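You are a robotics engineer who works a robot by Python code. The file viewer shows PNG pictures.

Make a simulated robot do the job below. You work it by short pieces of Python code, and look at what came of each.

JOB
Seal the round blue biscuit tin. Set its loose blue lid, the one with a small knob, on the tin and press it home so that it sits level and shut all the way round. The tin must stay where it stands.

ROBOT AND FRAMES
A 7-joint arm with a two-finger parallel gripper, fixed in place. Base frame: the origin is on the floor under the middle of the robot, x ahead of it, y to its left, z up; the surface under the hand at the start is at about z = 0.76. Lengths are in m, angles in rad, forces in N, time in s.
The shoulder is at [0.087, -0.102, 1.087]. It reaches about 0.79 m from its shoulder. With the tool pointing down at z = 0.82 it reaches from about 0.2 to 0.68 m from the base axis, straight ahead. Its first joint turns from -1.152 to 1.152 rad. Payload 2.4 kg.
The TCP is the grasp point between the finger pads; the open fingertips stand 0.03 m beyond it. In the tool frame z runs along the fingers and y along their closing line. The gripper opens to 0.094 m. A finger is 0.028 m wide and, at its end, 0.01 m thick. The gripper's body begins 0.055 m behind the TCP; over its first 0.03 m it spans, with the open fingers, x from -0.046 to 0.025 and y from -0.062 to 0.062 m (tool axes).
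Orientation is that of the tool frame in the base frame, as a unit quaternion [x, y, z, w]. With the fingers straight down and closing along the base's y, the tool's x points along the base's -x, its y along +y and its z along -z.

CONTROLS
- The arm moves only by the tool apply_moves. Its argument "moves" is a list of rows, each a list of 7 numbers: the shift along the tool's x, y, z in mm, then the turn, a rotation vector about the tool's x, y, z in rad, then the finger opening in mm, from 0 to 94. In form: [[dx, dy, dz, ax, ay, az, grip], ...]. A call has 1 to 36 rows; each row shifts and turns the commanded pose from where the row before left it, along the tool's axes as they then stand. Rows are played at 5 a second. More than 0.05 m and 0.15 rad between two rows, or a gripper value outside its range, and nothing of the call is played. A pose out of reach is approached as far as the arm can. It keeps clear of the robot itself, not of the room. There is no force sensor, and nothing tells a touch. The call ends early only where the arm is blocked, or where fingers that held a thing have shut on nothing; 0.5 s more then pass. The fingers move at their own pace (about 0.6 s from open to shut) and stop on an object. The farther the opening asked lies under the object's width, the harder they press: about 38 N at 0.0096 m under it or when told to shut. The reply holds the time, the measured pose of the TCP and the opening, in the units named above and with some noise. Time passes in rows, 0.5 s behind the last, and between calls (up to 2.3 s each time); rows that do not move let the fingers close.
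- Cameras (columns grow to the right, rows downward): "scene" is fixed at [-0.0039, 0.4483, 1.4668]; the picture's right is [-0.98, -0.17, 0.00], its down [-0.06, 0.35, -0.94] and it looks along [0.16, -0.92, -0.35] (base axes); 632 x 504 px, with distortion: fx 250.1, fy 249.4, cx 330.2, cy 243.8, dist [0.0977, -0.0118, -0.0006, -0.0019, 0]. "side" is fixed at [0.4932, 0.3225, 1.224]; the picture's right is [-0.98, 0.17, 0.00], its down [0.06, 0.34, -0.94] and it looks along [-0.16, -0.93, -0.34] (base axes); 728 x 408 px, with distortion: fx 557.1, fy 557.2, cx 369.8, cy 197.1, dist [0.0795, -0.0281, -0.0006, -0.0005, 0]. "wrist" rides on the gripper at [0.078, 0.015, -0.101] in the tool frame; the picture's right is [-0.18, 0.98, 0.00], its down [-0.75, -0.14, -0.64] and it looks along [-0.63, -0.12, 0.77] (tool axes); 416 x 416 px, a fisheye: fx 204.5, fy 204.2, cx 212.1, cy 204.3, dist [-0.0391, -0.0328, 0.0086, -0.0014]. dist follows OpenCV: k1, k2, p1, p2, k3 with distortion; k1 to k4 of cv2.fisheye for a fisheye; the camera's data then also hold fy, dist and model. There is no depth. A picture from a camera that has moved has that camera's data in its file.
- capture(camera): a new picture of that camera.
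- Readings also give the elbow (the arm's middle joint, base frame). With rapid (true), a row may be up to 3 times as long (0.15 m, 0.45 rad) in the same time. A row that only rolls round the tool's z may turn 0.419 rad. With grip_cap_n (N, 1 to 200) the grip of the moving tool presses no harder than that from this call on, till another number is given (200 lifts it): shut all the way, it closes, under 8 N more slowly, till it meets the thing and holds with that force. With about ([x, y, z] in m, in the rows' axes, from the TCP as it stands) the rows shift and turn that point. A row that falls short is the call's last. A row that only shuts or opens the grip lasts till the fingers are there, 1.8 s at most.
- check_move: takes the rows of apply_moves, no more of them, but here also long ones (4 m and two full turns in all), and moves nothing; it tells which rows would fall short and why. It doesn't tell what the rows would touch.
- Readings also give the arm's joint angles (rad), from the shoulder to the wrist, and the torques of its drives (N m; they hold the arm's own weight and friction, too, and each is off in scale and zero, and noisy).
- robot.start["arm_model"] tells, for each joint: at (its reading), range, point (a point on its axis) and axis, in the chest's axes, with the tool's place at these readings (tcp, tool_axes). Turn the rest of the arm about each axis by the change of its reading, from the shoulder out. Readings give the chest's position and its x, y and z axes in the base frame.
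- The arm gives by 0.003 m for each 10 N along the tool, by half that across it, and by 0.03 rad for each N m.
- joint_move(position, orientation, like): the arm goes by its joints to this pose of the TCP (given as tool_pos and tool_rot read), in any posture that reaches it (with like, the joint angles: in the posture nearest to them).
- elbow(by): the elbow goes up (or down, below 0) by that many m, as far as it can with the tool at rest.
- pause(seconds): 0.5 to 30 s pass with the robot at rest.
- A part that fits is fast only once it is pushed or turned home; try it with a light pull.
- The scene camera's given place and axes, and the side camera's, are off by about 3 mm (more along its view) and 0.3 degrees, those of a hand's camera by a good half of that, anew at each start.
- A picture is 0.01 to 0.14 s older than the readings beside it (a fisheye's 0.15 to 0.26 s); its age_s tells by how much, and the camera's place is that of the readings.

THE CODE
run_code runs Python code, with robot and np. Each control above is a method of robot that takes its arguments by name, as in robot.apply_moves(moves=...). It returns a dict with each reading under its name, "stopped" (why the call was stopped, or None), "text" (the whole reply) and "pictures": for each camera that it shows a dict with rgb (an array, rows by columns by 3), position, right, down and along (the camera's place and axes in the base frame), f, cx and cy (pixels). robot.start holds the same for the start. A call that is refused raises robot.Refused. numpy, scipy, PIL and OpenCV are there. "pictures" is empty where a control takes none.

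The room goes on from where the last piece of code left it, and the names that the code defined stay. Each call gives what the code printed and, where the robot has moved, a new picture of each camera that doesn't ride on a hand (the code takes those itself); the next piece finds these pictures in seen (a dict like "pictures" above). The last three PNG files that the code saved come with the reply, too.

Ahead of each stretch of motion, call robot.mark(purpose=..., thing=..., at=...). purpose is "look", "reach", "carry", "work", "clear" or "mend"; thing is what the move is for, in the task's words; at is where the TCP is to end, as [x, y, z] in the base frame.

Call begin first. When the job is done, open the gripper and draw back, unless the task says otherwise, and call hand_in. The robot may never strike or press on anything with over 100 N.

Request:
begin()

```text
The code runs in /workdir/runs/start0.
clock: 0.0
tool_pos: [0.3107, -0.159, 1.1014]
tool_rot: [0.0, 1.0, 0.0, 0.0]
opening: 0.0942
joint angles: [0.867, -0.616, -0.14, 2.239, 0.0, 1.042, -0.251]
joint torques: [-0.31, 0.15, -2.52, -3.66, 0.11, 0.02, 0.0]
elbow: [0.0711, -0.0964, 1.4093]
chest position: [0.001, 0.0009, 1.119]
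chest axes: [[1.0, 0.0002, 0.0], [-0.0002, 1.0, 0.0], [0.0, 0.0, 1.0]]
at 0 s; pictures: scene, side
```

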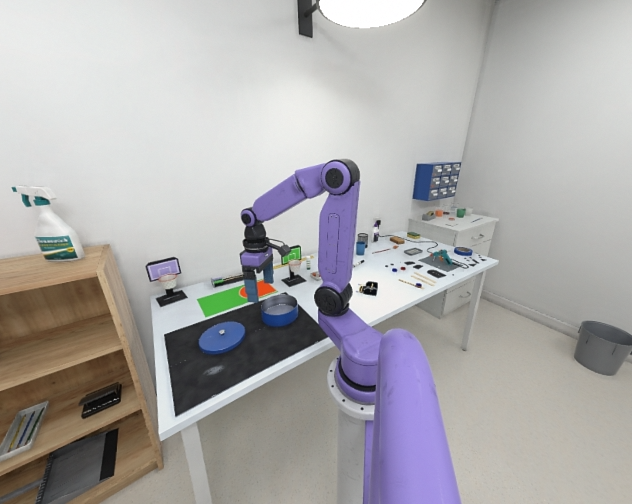

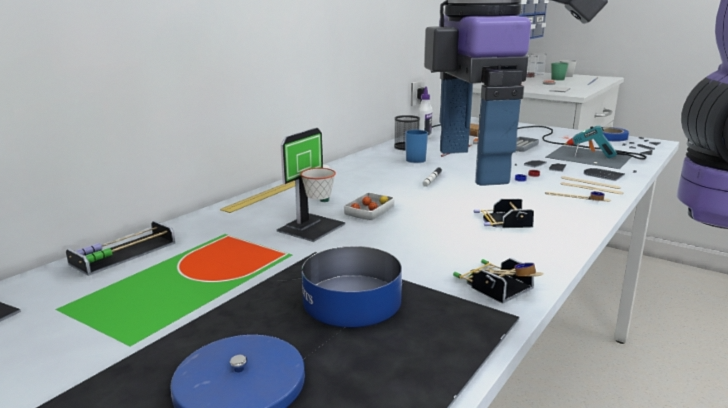

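```python
import cv2
from PIL import Image
print(robot.start.keys())
print(robot.start['arm_model'])
P={}
for c in ['scene','side','wrist']:
    r=robot.capture(camera=c)
    P[c]=r['pictures'][c]
    print(c,{k:v for k,v in P[c].items() if k!='rgb'})
Image.fromarray(P['wrist']['rgb']).resize((1248,1248),Image.LANCZOS).save('w0.png')
Image.fromarray(P['side']['rgb'][200:408,140:460]).resize((1600,1040),Image.LANCZOS).save('s0.png')
Image.fromarray(P['scene']['rgb'][270:380,180:320]).resize((1400,1100),Image.LANCZOS).save('c0.png')
print(r['text'])
```

```text
dict_keys(['stopped', 'text', 'clock', 'tool_pos', 'tool_rot', 'opening', 'joint angles', 'joint torques', 'elbow', 'chest position', 'chest axes', 'pictures', 'arm_model'])
{'at': [0.86673, -0.61558, -0.13928, 2.23873, -0.00017, 1.04214, -0.25115], 'range': [[-1.11701, 1.11701], [-2.25147, 2.25147], [-1.46608, 2.05949], [0.03491, 2.56563], [-2.86234, 2.86234], [-2.00713, 2.00713], [-3.00197, 3.00197]], 'point': [[0.0, 0.0, -0.113], [0.0867, -0.1021, -0.033], [0.0867, -0.1021, 0.0], [0.073, -0.0986, 0.2921], [0.1579, -0.1204, 0.2716], [0.3108, -0.1596, 0.1794], [0.3108, -0.1596, 0.1164]], 'axis': [[0.0, 0.0, -1.0], [0.0, 0.0, -1.0], [0.2484, 0.9687, 0.0], [0.2484, 0.9687, 0.0], [0.8365, -0.2145, -0.5043], [0.2483, 0.9687, -0.0001], [0.0, -0.0001, -1.0]], 'slides': [False, False, False, False, False, False, False], 'tcp': [0.3108, -0.1596, -0.0186], 'tool_axes': [[-1.0, -0.0002, 0.0], [-0.0002, 1.0, -0.0001], [0.0, -0.0001, -1.0]]}
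scene {'position': array([-0.0039,  0.4483,  1.4668]), 'right': array([-0.9848, -0.1739,  0.    ]), 'down': array([-0.0611,  0.3458, -0.9363]), 'along': array([ 0.1628, -0.922 , -0.3512]), 'f': 250.1, 'cx': 330.2, 'cy': 243.8, 'fy': 249.4, 'dist': array([ 0.0977, -0.0118, -0.0006, -0.0019,  0.    ]), 'model': 'radial', 'age_s': 0.036}
side {'position': array([0.4932, 0.3225, 1.224 ]), 'right': array([-0.9847,  0.174 ,  0.    ]), 'down': array([ 0.0594,  0.3361, -0.9399]), 'along': array([-0.1636, -0.9256, -0.3413]), 'f': 557.1, 'cx': 369.8, 'cy': 197.1, 'fy': 557.2, 'dist': array([ 0.0795, -0.0281, -0.0006, -0.0005,  0.    ]), 'model': 'radial', 'age_s': 0.107}
wrist {'position': array([ 0.2339, -0.1457,  1.2033]), 'right': array([ 1.829e-01,  9.831e-01, -1.000e-04]), 'down': array([ 0.7538, -0.1403,  0.642 ]), 'along': array([ 0.6312, -0.1176, -0.7667]), 'f': 204.5, 'cx': 212.1, 'cy': 204.3, 'fy': 204.2, 'dist': array([-0.0391, -0.0328,  0.0086, -0.0014]), 'model': 'fisheye', 'age_s': 0.221}
taken
at 0 s; pictures: w0.png, s0.png, c0.png
```

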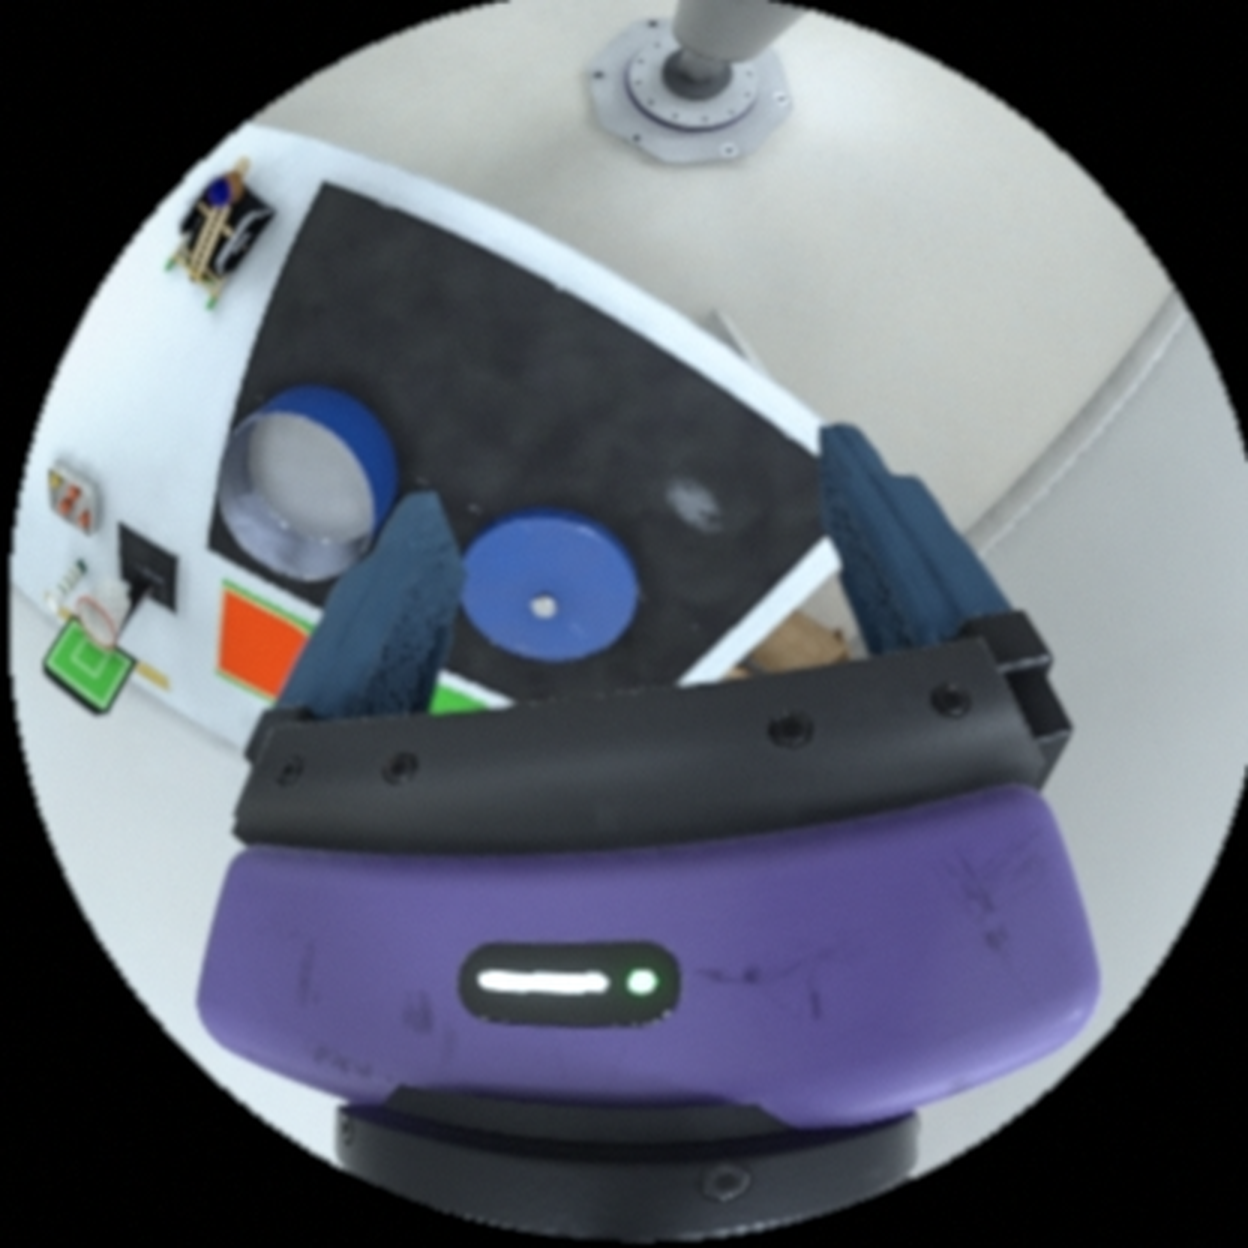

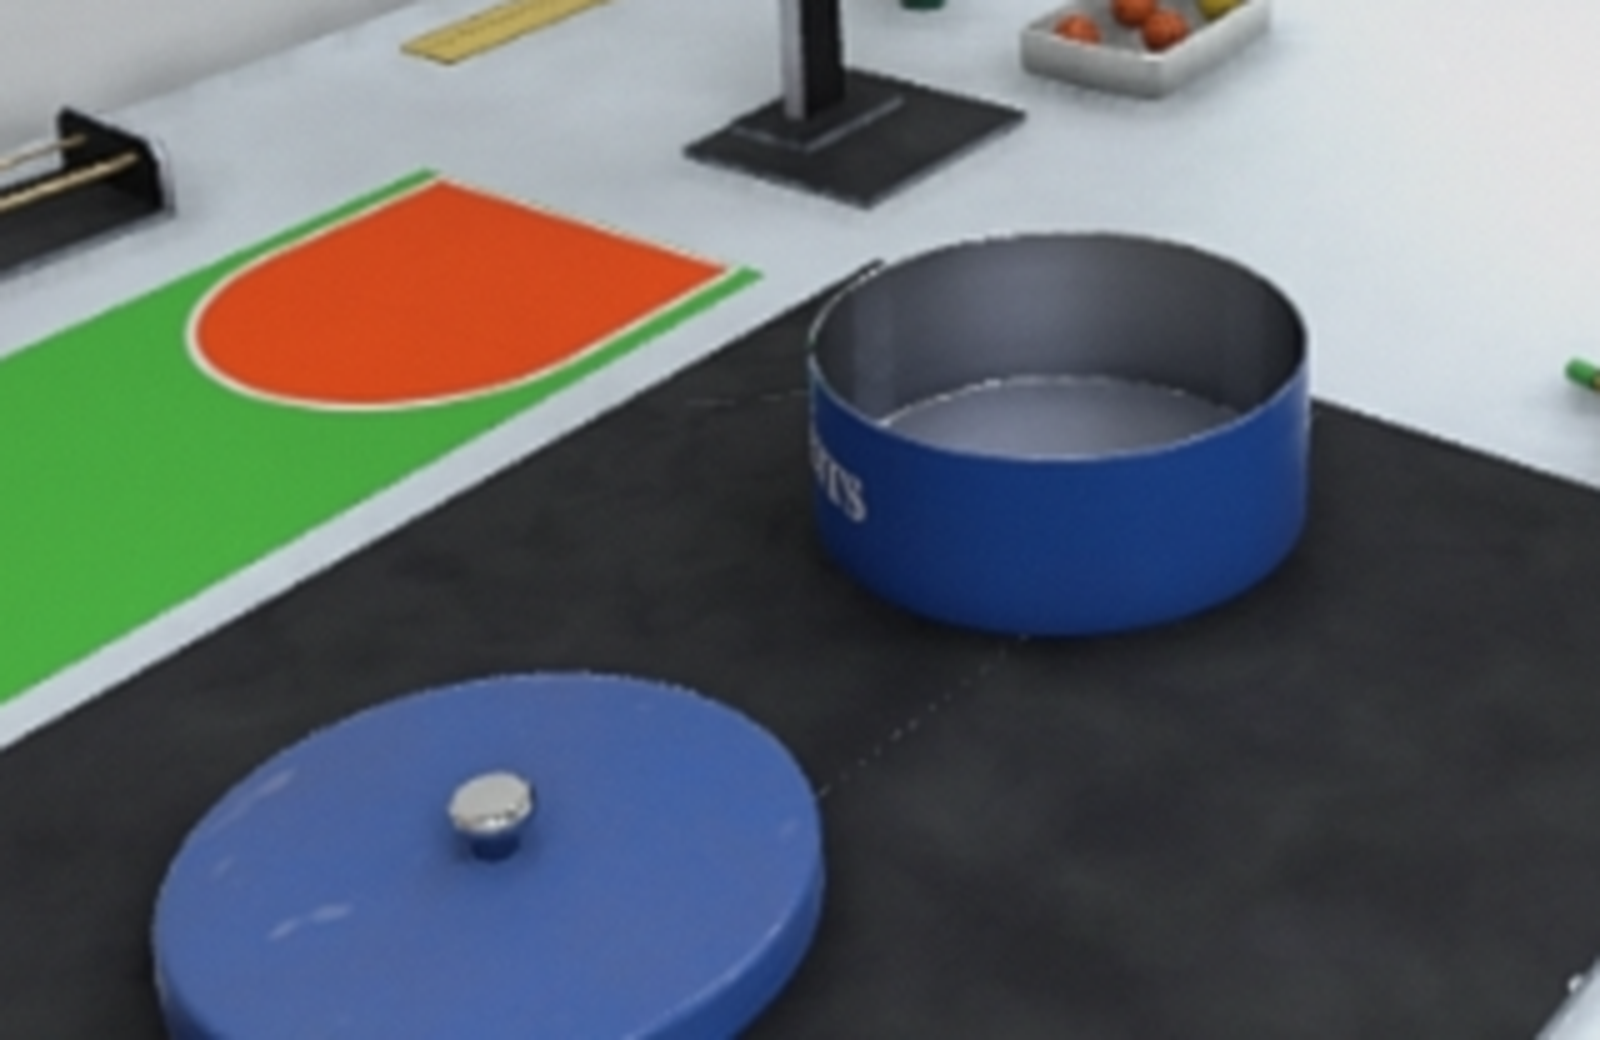

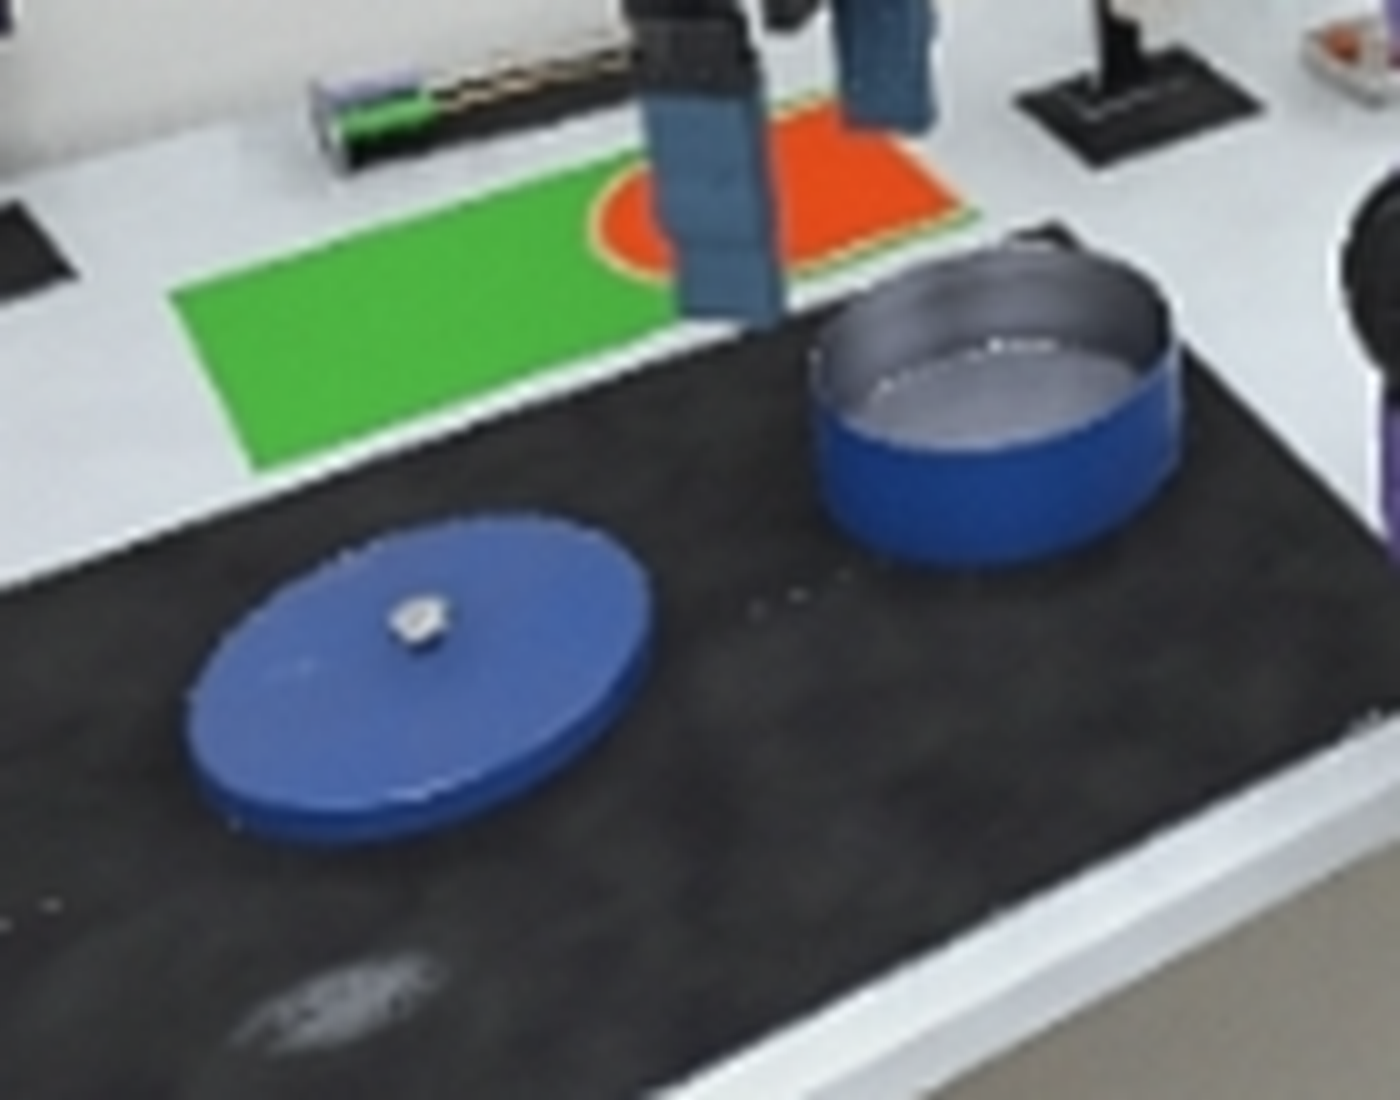

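```python
from scipy.optimize import least_squares
from scipy.spatial.transform import Rotation as Rot
def Kof(p): return np.array([[p['f'],0,p['cx']],[0,p['fy'],p['cy']],[0,0,1.]])
def Rof(p):
    R=np.array([p['right'],p['down'],p['along']],float)
    u,s,v=np.linalg.svd(R); return u@v
def proj(p,X):
    X=np.atleast_2d(np.array(X,float))
    Xc=(X-p['position'])@Rof(p).T
    if p['model']=='fisheye':
        r=np.hypot(Xc[:,0],Xc[:,1]); th=np.arctan2(r,Xc[:,2]); k=p['dist']
        td=th*(1+k[0]*th**2+k[1]*th**4+k[2]*th**6+k[3]*th**8)
        s=td/np.maximum(r,1e-12)
        return np.c_[p['f']*Xc[:,0]*s+p['cx'],p['fy']*Xc[:,1]*s+p['cy']]
    uv,_=cv2.projectPoints(Xc.reshape(-1,1,3),np.zeros(3),np.zeros(3),Kof(p),np.array(p['dist'],float))
    return uv.reshape(-1,2)
def ray(p,uv):
    uv=np.atleast_2d(np.array(uv,float))
    if p['model']=='fisheye':
        x=(uv[:,0]-p['cx'])/p['f']; y=(uv[:,1]-p['cy'])/p['fy']; td=np.hypot(x,y); th=td.copy(); k=p['dist']
        for i in range(30):
            f=th*(1+k[0]*th**2+k[1]*th**4+k[2]*th**6+k[3]*th**8)-td
            df=1+3*k[0]*th**2+5*k[1]*th**4+7*k[2]*th**6+9*k[3]*th**8
            th-=f/df
        d=np.c_[np.sin(th)*x/np.maximum(td,1e-12),np.sin(th)*y/np.maximum(td,1e-12),np.cos(th)]
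    else:
        n=cv2.undistortPointsIter(uv.reshape(-1,1,2),Kof(p),np.array(p['dist'],float),None,None,(3,100,1e-10)).reshape(-1,2)
        d=np.c_[n,np.ones(len(n))]; d/=np.linalg.norm(d,axis=1)[:,None]
    return d@Rof(p)
def onz(p,uv,z):
    d=ray(p,uv); t=(z-p['position'][2])/d[:,2]; return p['position']+d*t[:,None]
def tri(obs):
    A=np.zeros((3,3));b=np.zeros(3)
    for p,uv in obs:
        d=ray(p,uv)[0];M=np.eye(3)-np.outer(d,d);A+=M;b+=M@p['position']
    X=np.linalg.solve(A,b)
    return X,[np.round(proj(p,X)[0]-uv,2) for p,uv in obs]
def avg(c,n=8):
    ps=[robot.capture(camera=c)['pictures'][c] for i in range(n)]
    p=dict(ps[-1]); p['rgbf']=np.mean([q['rgb'].astype(np.float32) for q in ps],0); p['rgb']=np.clip(p['rgbf']+.5,0,255).astype(np.uint8)
    for k in ['position','right','down','along']: p[k]=np.mean([q[k] for q in ps],0)
    return p
P0={c:avg(c) for c in ['scene','side','wrist']}
def S(u,v): return np.array([140+(u+.5)/5-.5,200+(v+.5)/5-.5])
def C(u,v): return np.array([180+(u+.5)/10-.5,270+(v+.5)/10-.5])
def W(u,v): return np.array([(u+.5)/3-.5,(v+.5)/3-.5])
sc,sd,w0=P0['scene'],P0['side'],P0['wrist']
print('knob',tri([(sd,S(491,800)),(sc,C(419,618)),(w0,W(543,606))]))
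print('mat corner far',tri([(sd,S(878,260)),(sc,C(1056,220)),(w0,W(209,547))]))
print('mat corner near',tri([(sd,np.array([519,317.])),(w0,W(325,182))]))
print('green corner',tri([(sd,S(765,273)),(sc,C(985,213)),(w0,W(222,579))]))
print('orange corner',tri([(sd,S(440,181)),(w0,W(219,668))]))
print(robot.capture(camera='side')['clock'] if 'clock' in r else r.keys())
```

```text
knob (array([ 0.55292432, -0.28762726,  0.79215364]), [array([-0.28,  1.3 ]), array([ 1.13, -0.1 ]), array([0.59, 1.27])])
mat corner far (array([ 0.42672355, -0.64333099,  0.76419584]), [array([ 0.67, -0.05]), array([0.44, 0.45]), array([0.09, 1.34])])
mat corner near (array([ 0.140929  , -0.36590754,  0.76181106]), [array([0.4 , 0.09]), array([-0.07,  0.22])])
green corner (array([ 0.47046234, -0.65577682,  0.75758553]), [array([-0.09, -0.52]), array([0.51, 0.3 ]), array([0.35, 0.7 ])])
orange corner (array([ 0.59712354, -0.7718914 ,  0.75290163]), [array([0.39, 0.58]), array([-0.09,  0.34])])
dict_keys(['stopped', 'text', 'taken', 'pictures'])
at 0 s; pictures: none, as the robot has not moved
```

```python
def circ(c,r,n=720):
    a=np.linspace(0,2*np.pi,n,endpoint=False); return np.c_[c[0]+r*np.cos(a),c[1]+r*np.sin(a),np.full(n,c[2])]
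def cdist(p,c,r,pts):
    q=proj(p,circ(c,r)); pts=np.array(pts)
    D=np.linalg.norm(pts[:,None]-q[None],axis=2); i=D.argmin(1)
    t=q[(i+1)%len(q)]-q[i-1]; t/=np.linalg.norm(t,axis=1)[:,None]
    e=pts-q[i]; return e[:,0]*t[:,1]-e[:,1]*t[:,0]
rim=[(sd,[S(*x) for x in [(809,352),(1060,232),(1309,345),(1060,461),(900,435),(1220,428),(1220,260),(930,250)]]),
     (sc,[C(*x) for x in [(812,375),(1035,245),(1178,330),(960,452),(1100,418),(860,435),(900,275)]]),
     (w0,[W(*x) for x in [(220,490),(275,412),(375,510),(310,582),(340,437),(250,555)]])]
bot=[(sd,[S(*x) for x in [(1060,637),(900,604),(1220,603),(840,562),(1290,550)]]),
     (sc,[C(*x) for x in [(970,569),(860,541),(1100,537),(1160,485)]]),
     (w0,[W(*x) for x in [(315,386),(370,412),(397,470)]])]
def f(x):
    return np.concatenate([cdist(p,x[:3],x[3],q) for p,q in rim]+[cdist(p,[x[0],x[1],x[4]],x[3],q) for p,q in bot])
s=least_squares(f,[0.39,-0.5,0.82,0.08,0.762]); print(s.x,np.round(s.fun,1)); tin0=s.x
lt=[(sd,[S(*x) for x in [(570,671),(300,740),(153,930),(740,712),(820,840),(775,925),(680,1005)]]),
    (sc,[C(*x) for x in [(510,512),(300,580),(188,725),(320,810),(420,795),(560,725),(652,610)]]),
    (w0,[W(*x) for x in [(550,661),(637,595),(545,517),(480,540),(610,643),(490,641)]])]
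lb=[(sd,[S(*x) for x in [(790,975),(730,1033)]]),(sc,[C(*x) for x in [(330,844),(480,810),(600,730)]]),(w0,[W(*x) for x in [(545,508)]])]
def f(x):
    return np.concatenate([cdist(p,x[:3],x[3],q) for p,q in lt]+[cdist(p,[x[0],x[1],x[4]],x[3],q) for p,q in lb])
s=least_squares(f,[0.55,-0.29,0.777,0.08,0.762]); print(s.x,np.round(s.fun,1)); lid0=s.x
def show(p,box,k,name,curves=[],pts=[],gain=1):
    x0,y0,x1,y1=box
    im=cv2.resize(np.clip(p['rgb'][y0:y1,x0:x1]*float(gain),0,255).astype(np.uint8),None,fx=k,fy=k,interpolation=cv2.INTER_CUBIC)
    cols=[(255,0,0),(0,255,0),(255,255,0),(255,0,255),(0,255,255)]
    for j,cv in enumerate(curves):
        q=(proj(p,cv)-[x0,y0]+.5)*k-.5
        for u in q: cv2.circle(im,(int(round(u[0])),int(round(u[1]))),1,cols[j%5],-1)
    for u in pts:
        u=(np.array(u)-[x0,y0]+.5)*k-.5; cv2.circle(im,(int(round(u[0])),int(round(u[1]))),2,(255,128,0),-1)
    Image.fromarray(im).save(name)
show(sd,(215,345,262,382),25,'knob.png')
show(sd,(290,235,415,335),11,'tin.png')
show(sd,(160,325,315,408),10,'lid.png')
```

```text
[ 0.383955   -0.45563136  0.82230847  0.07822667  0.76495071] [-0.4  0.2  0.6  0.2  0.4  1.   1.  -0.  -0.4 -0.1  0.1 -0.1  0.1 -0.4
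 -0.   0.2 -1.4  0.3 -0.2 -1.1 -0.5 -0.4  0.3  0.1  0.3  0.4 -0.3 -0.3
 -0.1  0.4 -1.  -0.4  0.5]
[ 0.55254317 -0.28875193  0.77718789  0.08025674  0.76098006] [ 0.2  0.3 -0.2  0.3 -0.5  1.1  1.2 -0.2 -0.3 -1.3 -0.7 -0.2  0.6  0.5
  0.6 -0.7 -1.9 -0.6  0.8  0.4 -0.2  0.7 -0.5  0.1  0.8 -1.6]
at 0 s; pictures: knob.png, tin.png, lid.png
```

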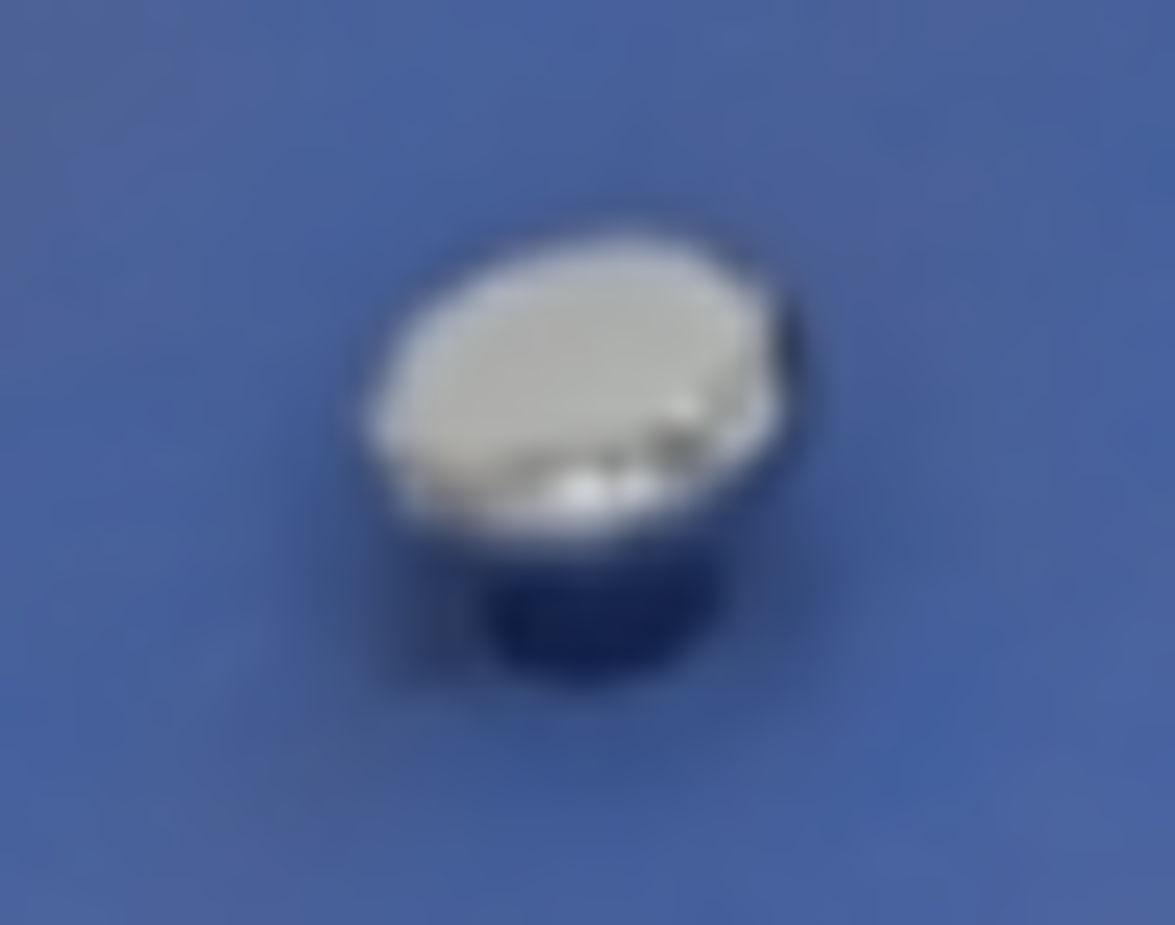

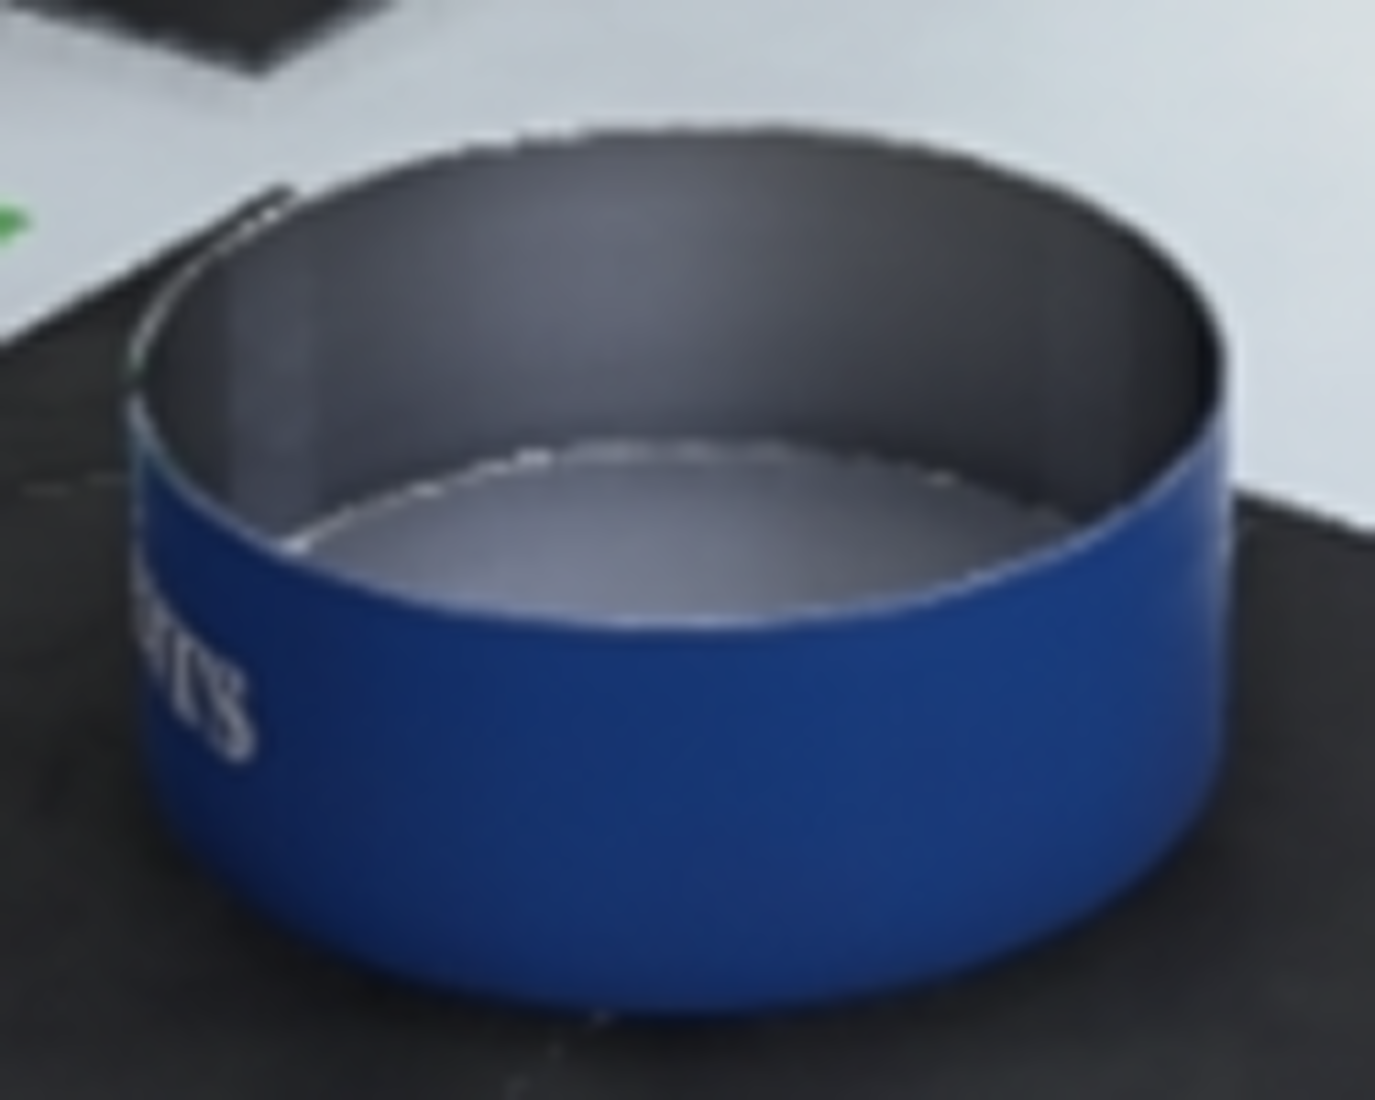

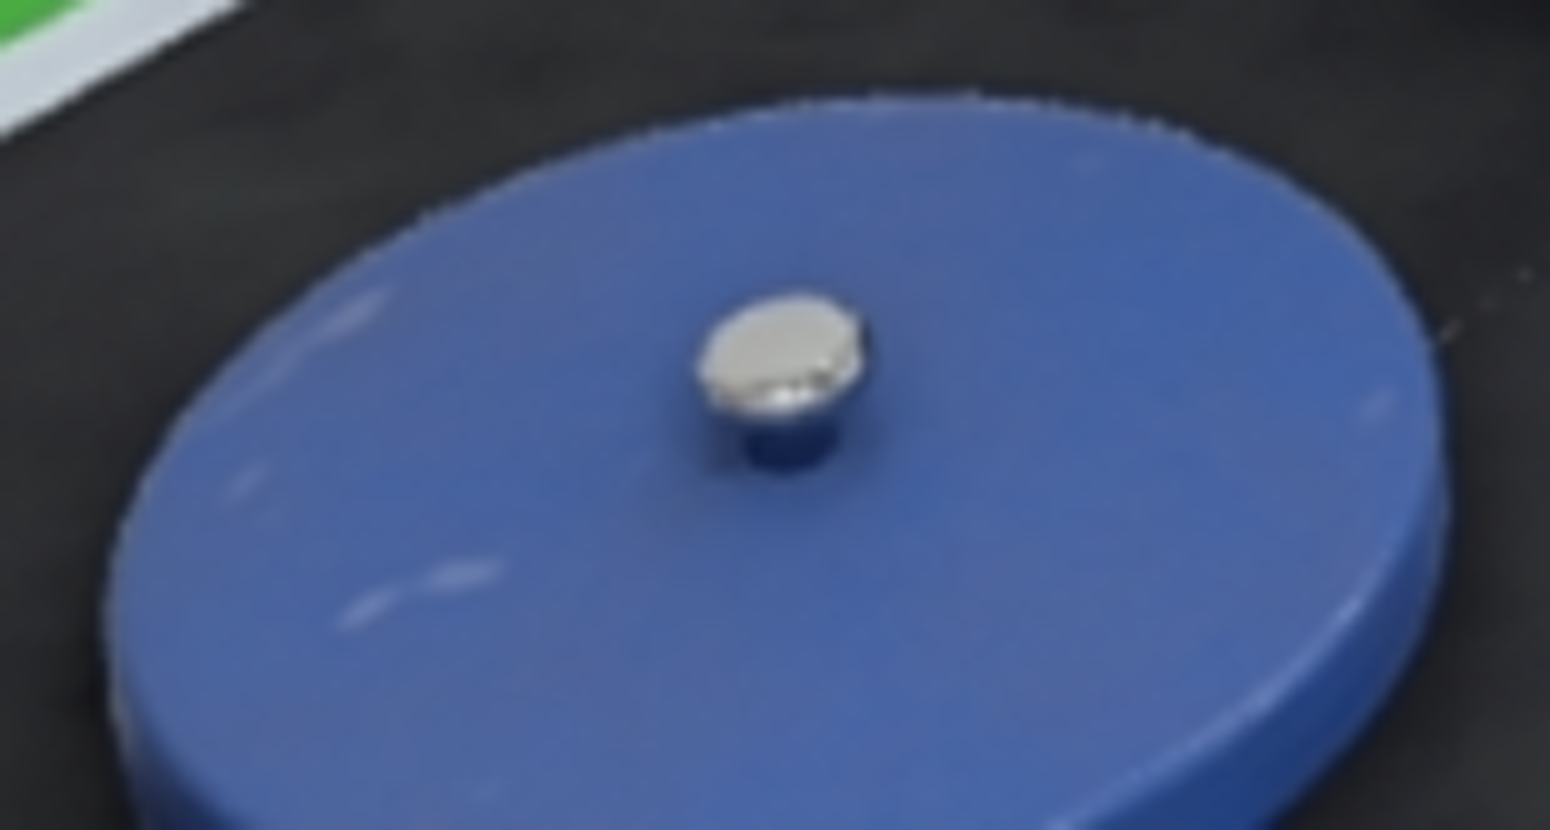

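```python
R0=Rot.from_quat([0,1,0,0])
def yawR(a): return Rot.from_euler('z',a)*R0
cmd={'p':np.array([0.3108,-0.1592,1.1014]),'R':R0,'g':94.}
def rows_from(poses,start=None):
    st=start or cmd; p,R=st['p'],st['R']; out=[]
    for q,Q,g in poses:
        d=R.inv().apply(np.array(q)-p)*1000; w=(R.inv()*Q).as_rotvec()
        out.append([*map(float,d),*map(float,w),float(g)]); p,R=np.array(q),Q
    return out
def ease(n): 
    t=np.arange(1,n+1)/n; return t*t*(3-2*t)
def bez(ctrl,s):
    c=[np.array(x,float) for x in ctrl]
    while len(c)>1: c=[a*(1-s)+b*s for a,b in zip(c[:-1],c[1:])]
    return c[0]
def path(ctrl,R1,g1,n,start=None):
    st=start or cmd; w=(st['R'].inv()*R1).as_rotvec()
    return [(bez([st['p']]+list(ctrl),s),st['R']*Rot.from_rotvec(w*s),st['g']+(g1-st['g'])*s) for s in ease(n)]
LOG=[]
def play(poses,**kw):
    r=robot.apply_moves(moves=rows_from(poses),**kw)
    cmd.update(p=np.array(poses[-1][0]),R=poses[-1][1],g=poses[-1][2])
    print(r['text']); print('cmd',cmd['p'],'err mm',np.round((np.array(r['tool_pos'])-cmd['p'])*1000,1),'rot err (base)',np.round((Rot.from_quat(r['tool_rot'])*cmd['R'].inv()).as_rotvec(),4))
    LOG.append(r); return r
Rg=yawR(-np.pi/2)
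print(robot.start['tool_pos'],robot.start['tool_rot'])
pl=[(np.array([0.5525,-0.2885,0.875]),Rg,50),(np.array([0.5525,-0.2885,0.81]),Rg,50),(np.array([0.5525,-0.2885,0.90]),Rg,50),(np.array([0.384,-0.456,0.90]),Rg,50),(np.array([0.384,-0.456,0.84]),Rg,50)]
print(robot.check_move(moves=rows_from(pl))['text'])
ps=[robot.capture(camera='wrist')['pictures']['wrist'] for i in range(4)]
for p in ps: print(p['position'],p['along'])
```

```text
[0.3107, -0.159, 1.1014] [0.0, 1.0, 0.0, 0.0]
every row is in reach
[ 0.2339 -0.1457  1.2033] [ 0.6312 -0.1176 -0.7667]
[ 0.2339 -0.1457  1.2033] [ 0.6312 -0.1176 -0.7667]
[ 0.2339 -0.1457  1.2033] [ 0.6312 -0.1176 -0.7667]
[ 0.2339 -0.1457  1.2033] [ 0.6312 -0.1176 -0.7667]
at 0 s; pictures: scene, side
```

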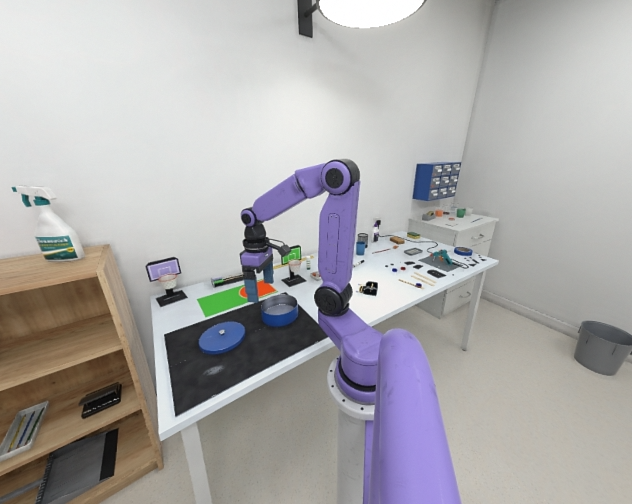

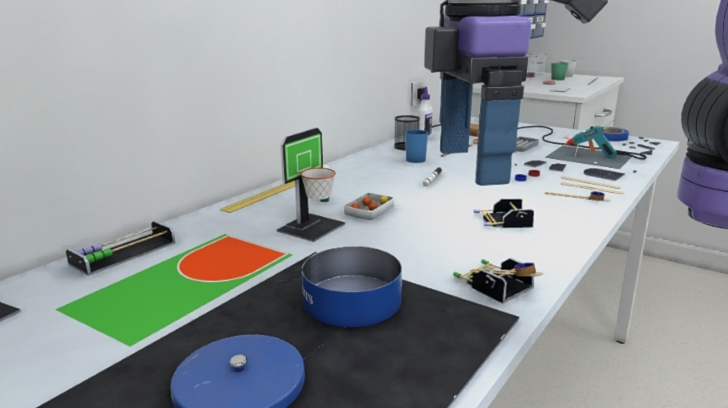

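```python
robot.mark(purpose='reach',thing='knob of the blue lid',at=[0.5525,-0.2885,0.81])
po=path([[0.5525,-0.2885,1.0],[0.5525,-0.2885,0.865]],Rg,44,18)
print(np.round(np.array(rows_from(po)),2)[8])
r=play(po)
P1={c:avg(c) for c in ['scene','side','wrist']}
w1=P1['wrist']
print({k:v for k,v in w1.items() if 'rgb' not in k})
show(w1,(0,0,416,416),3,'w1.png',[circ(lid0[:3],lid0[3],90),circ(tin0[:3],tin0[3],90),circ([0.5525,-0.2885,0.792],0.01,20)])
```

```text
[-24.31   4.02  19.39   0.     0.     0.13  69.  ]
clock: 4.0
tool_pos: [0.5538, -0.2884, 0.8657]
tool_rot: [0.707, 0.707, 0.0, -0.001]
opening: 0.046
joint angles: [0.574, -0.117, 1.121, 1.185, -0.002, 0.84, 1.115]
joint torques: [-0.78, 0.5, -8.06, -3.78, 0.14, -0.05, 0.05]
elbow: [0.3581, -0.1909, 1.2245]
joints allow a turn about the tool's z of: [1.92, -4.189]
chest position: [0.001, 0.0009, 1.119]
chest axes: [[1.0, 0.0, 0.0], [0.0, 1.0, 0.0], [0.0, 0.0, 1.0]]
cmd [ 0.5525 -0.2885  0.865 ] err mm [1.3 0.1 0.7] rot err (base) [ 0.0014  0.0014 -0.    ]
{'position': array([ 0.5674, -0.2123,  0.967 ]), 'right': array([ 0.9831, -0.183 , -0.0036]), 'down': array([-0.1383, -0.7553,  0.6406]), 'along': array([-0.1199, -0.6292, -0.7679]), 'f': 204.5, 'cx': 212.1, 'cy': 204.3, 'fy': 204.2, 'dist': array([-0.0391, -0.0328,  0.0086, -0.0014]), 'model': 'fisheye', 'age_s': 0.233}
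at 4 s; pictures: scene, side, w1.png
```

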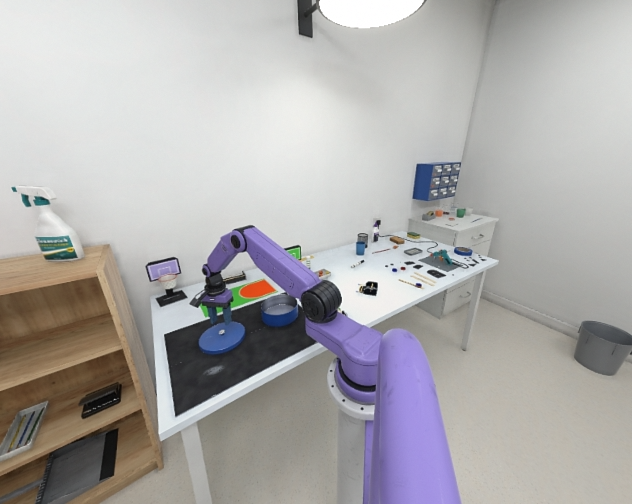

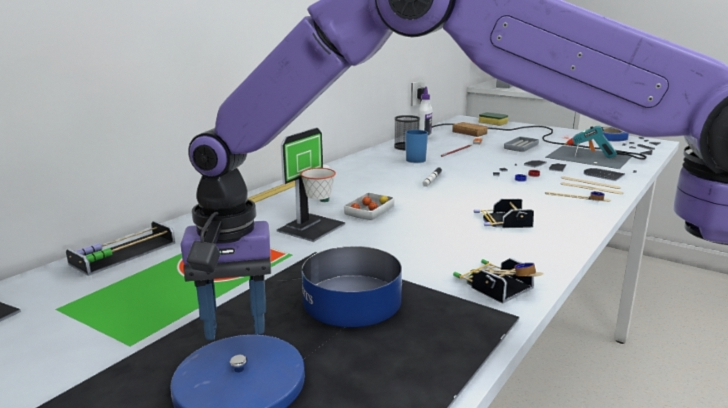

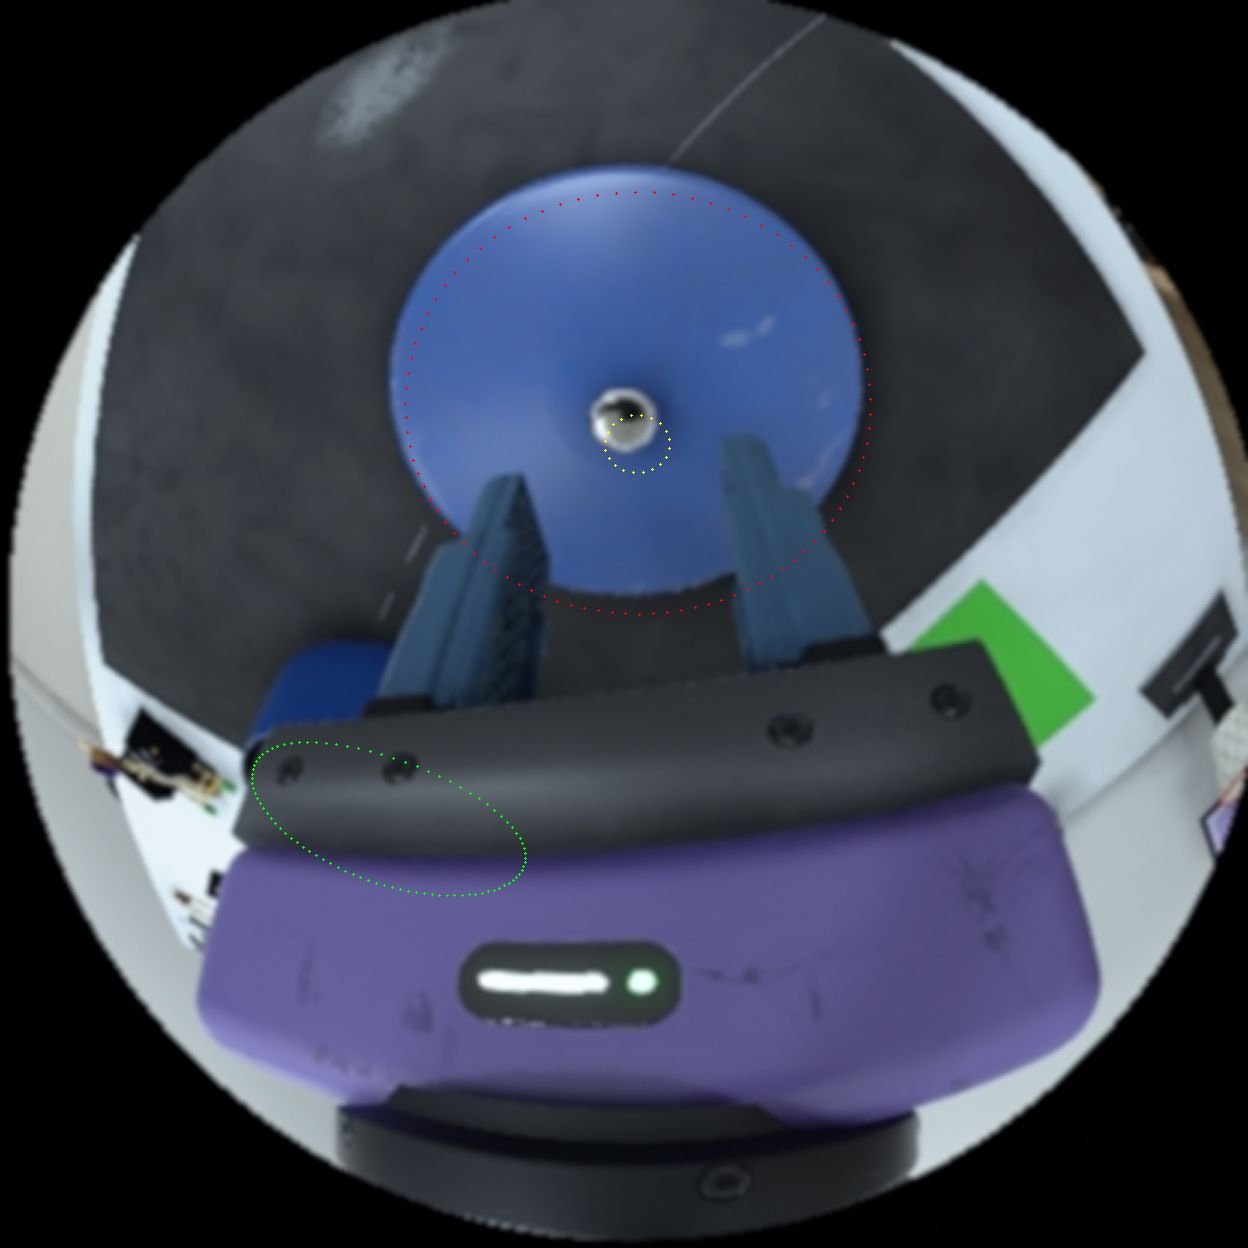

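```python
def fingers(pos,q,op):
    R=Rot.from_quat(q); out=[]
    for sg in (1,-1):
        c=[[-.014,sg*op/2,.03],[.014,sg*op/2,.03],[.014,sg*(op/2+.01),.03],[-.014,sg*(op/2+.01),.03]]
        c=np.array(c+[c[0]]); pts=np.concatenate([np.linspace(a,b,10) for a,b in zip(c[:-1],c[1:])])
        out.append(np.array(pos)+R.apply(pts))
    return out
T0=(np.array(robot.start['tool_pos']),robot.start['tool_rot'],0.0942)
T1=(np.array(r['tool_pos']),r['tool_rot'],r['opening'])
show(sd,(415,50,545,200),8,'a.png',fingers(*T0),gain=1.3)
show(P1['side'],(175,245,285,385),9,'b.png',fingers(*T1),gain=1.5)
show(w1,(120,110,300,240),8,'c.png',fingers(*T1),gain=1.5)
print(r['tool_pos'],r['tool_rot'])
```

```text
[0.5538, -0.2884, 0.8657] [0.707, 0.707, 0.0, -0.001]
at 4 s; pictures: a.png, b.png, c.png
```

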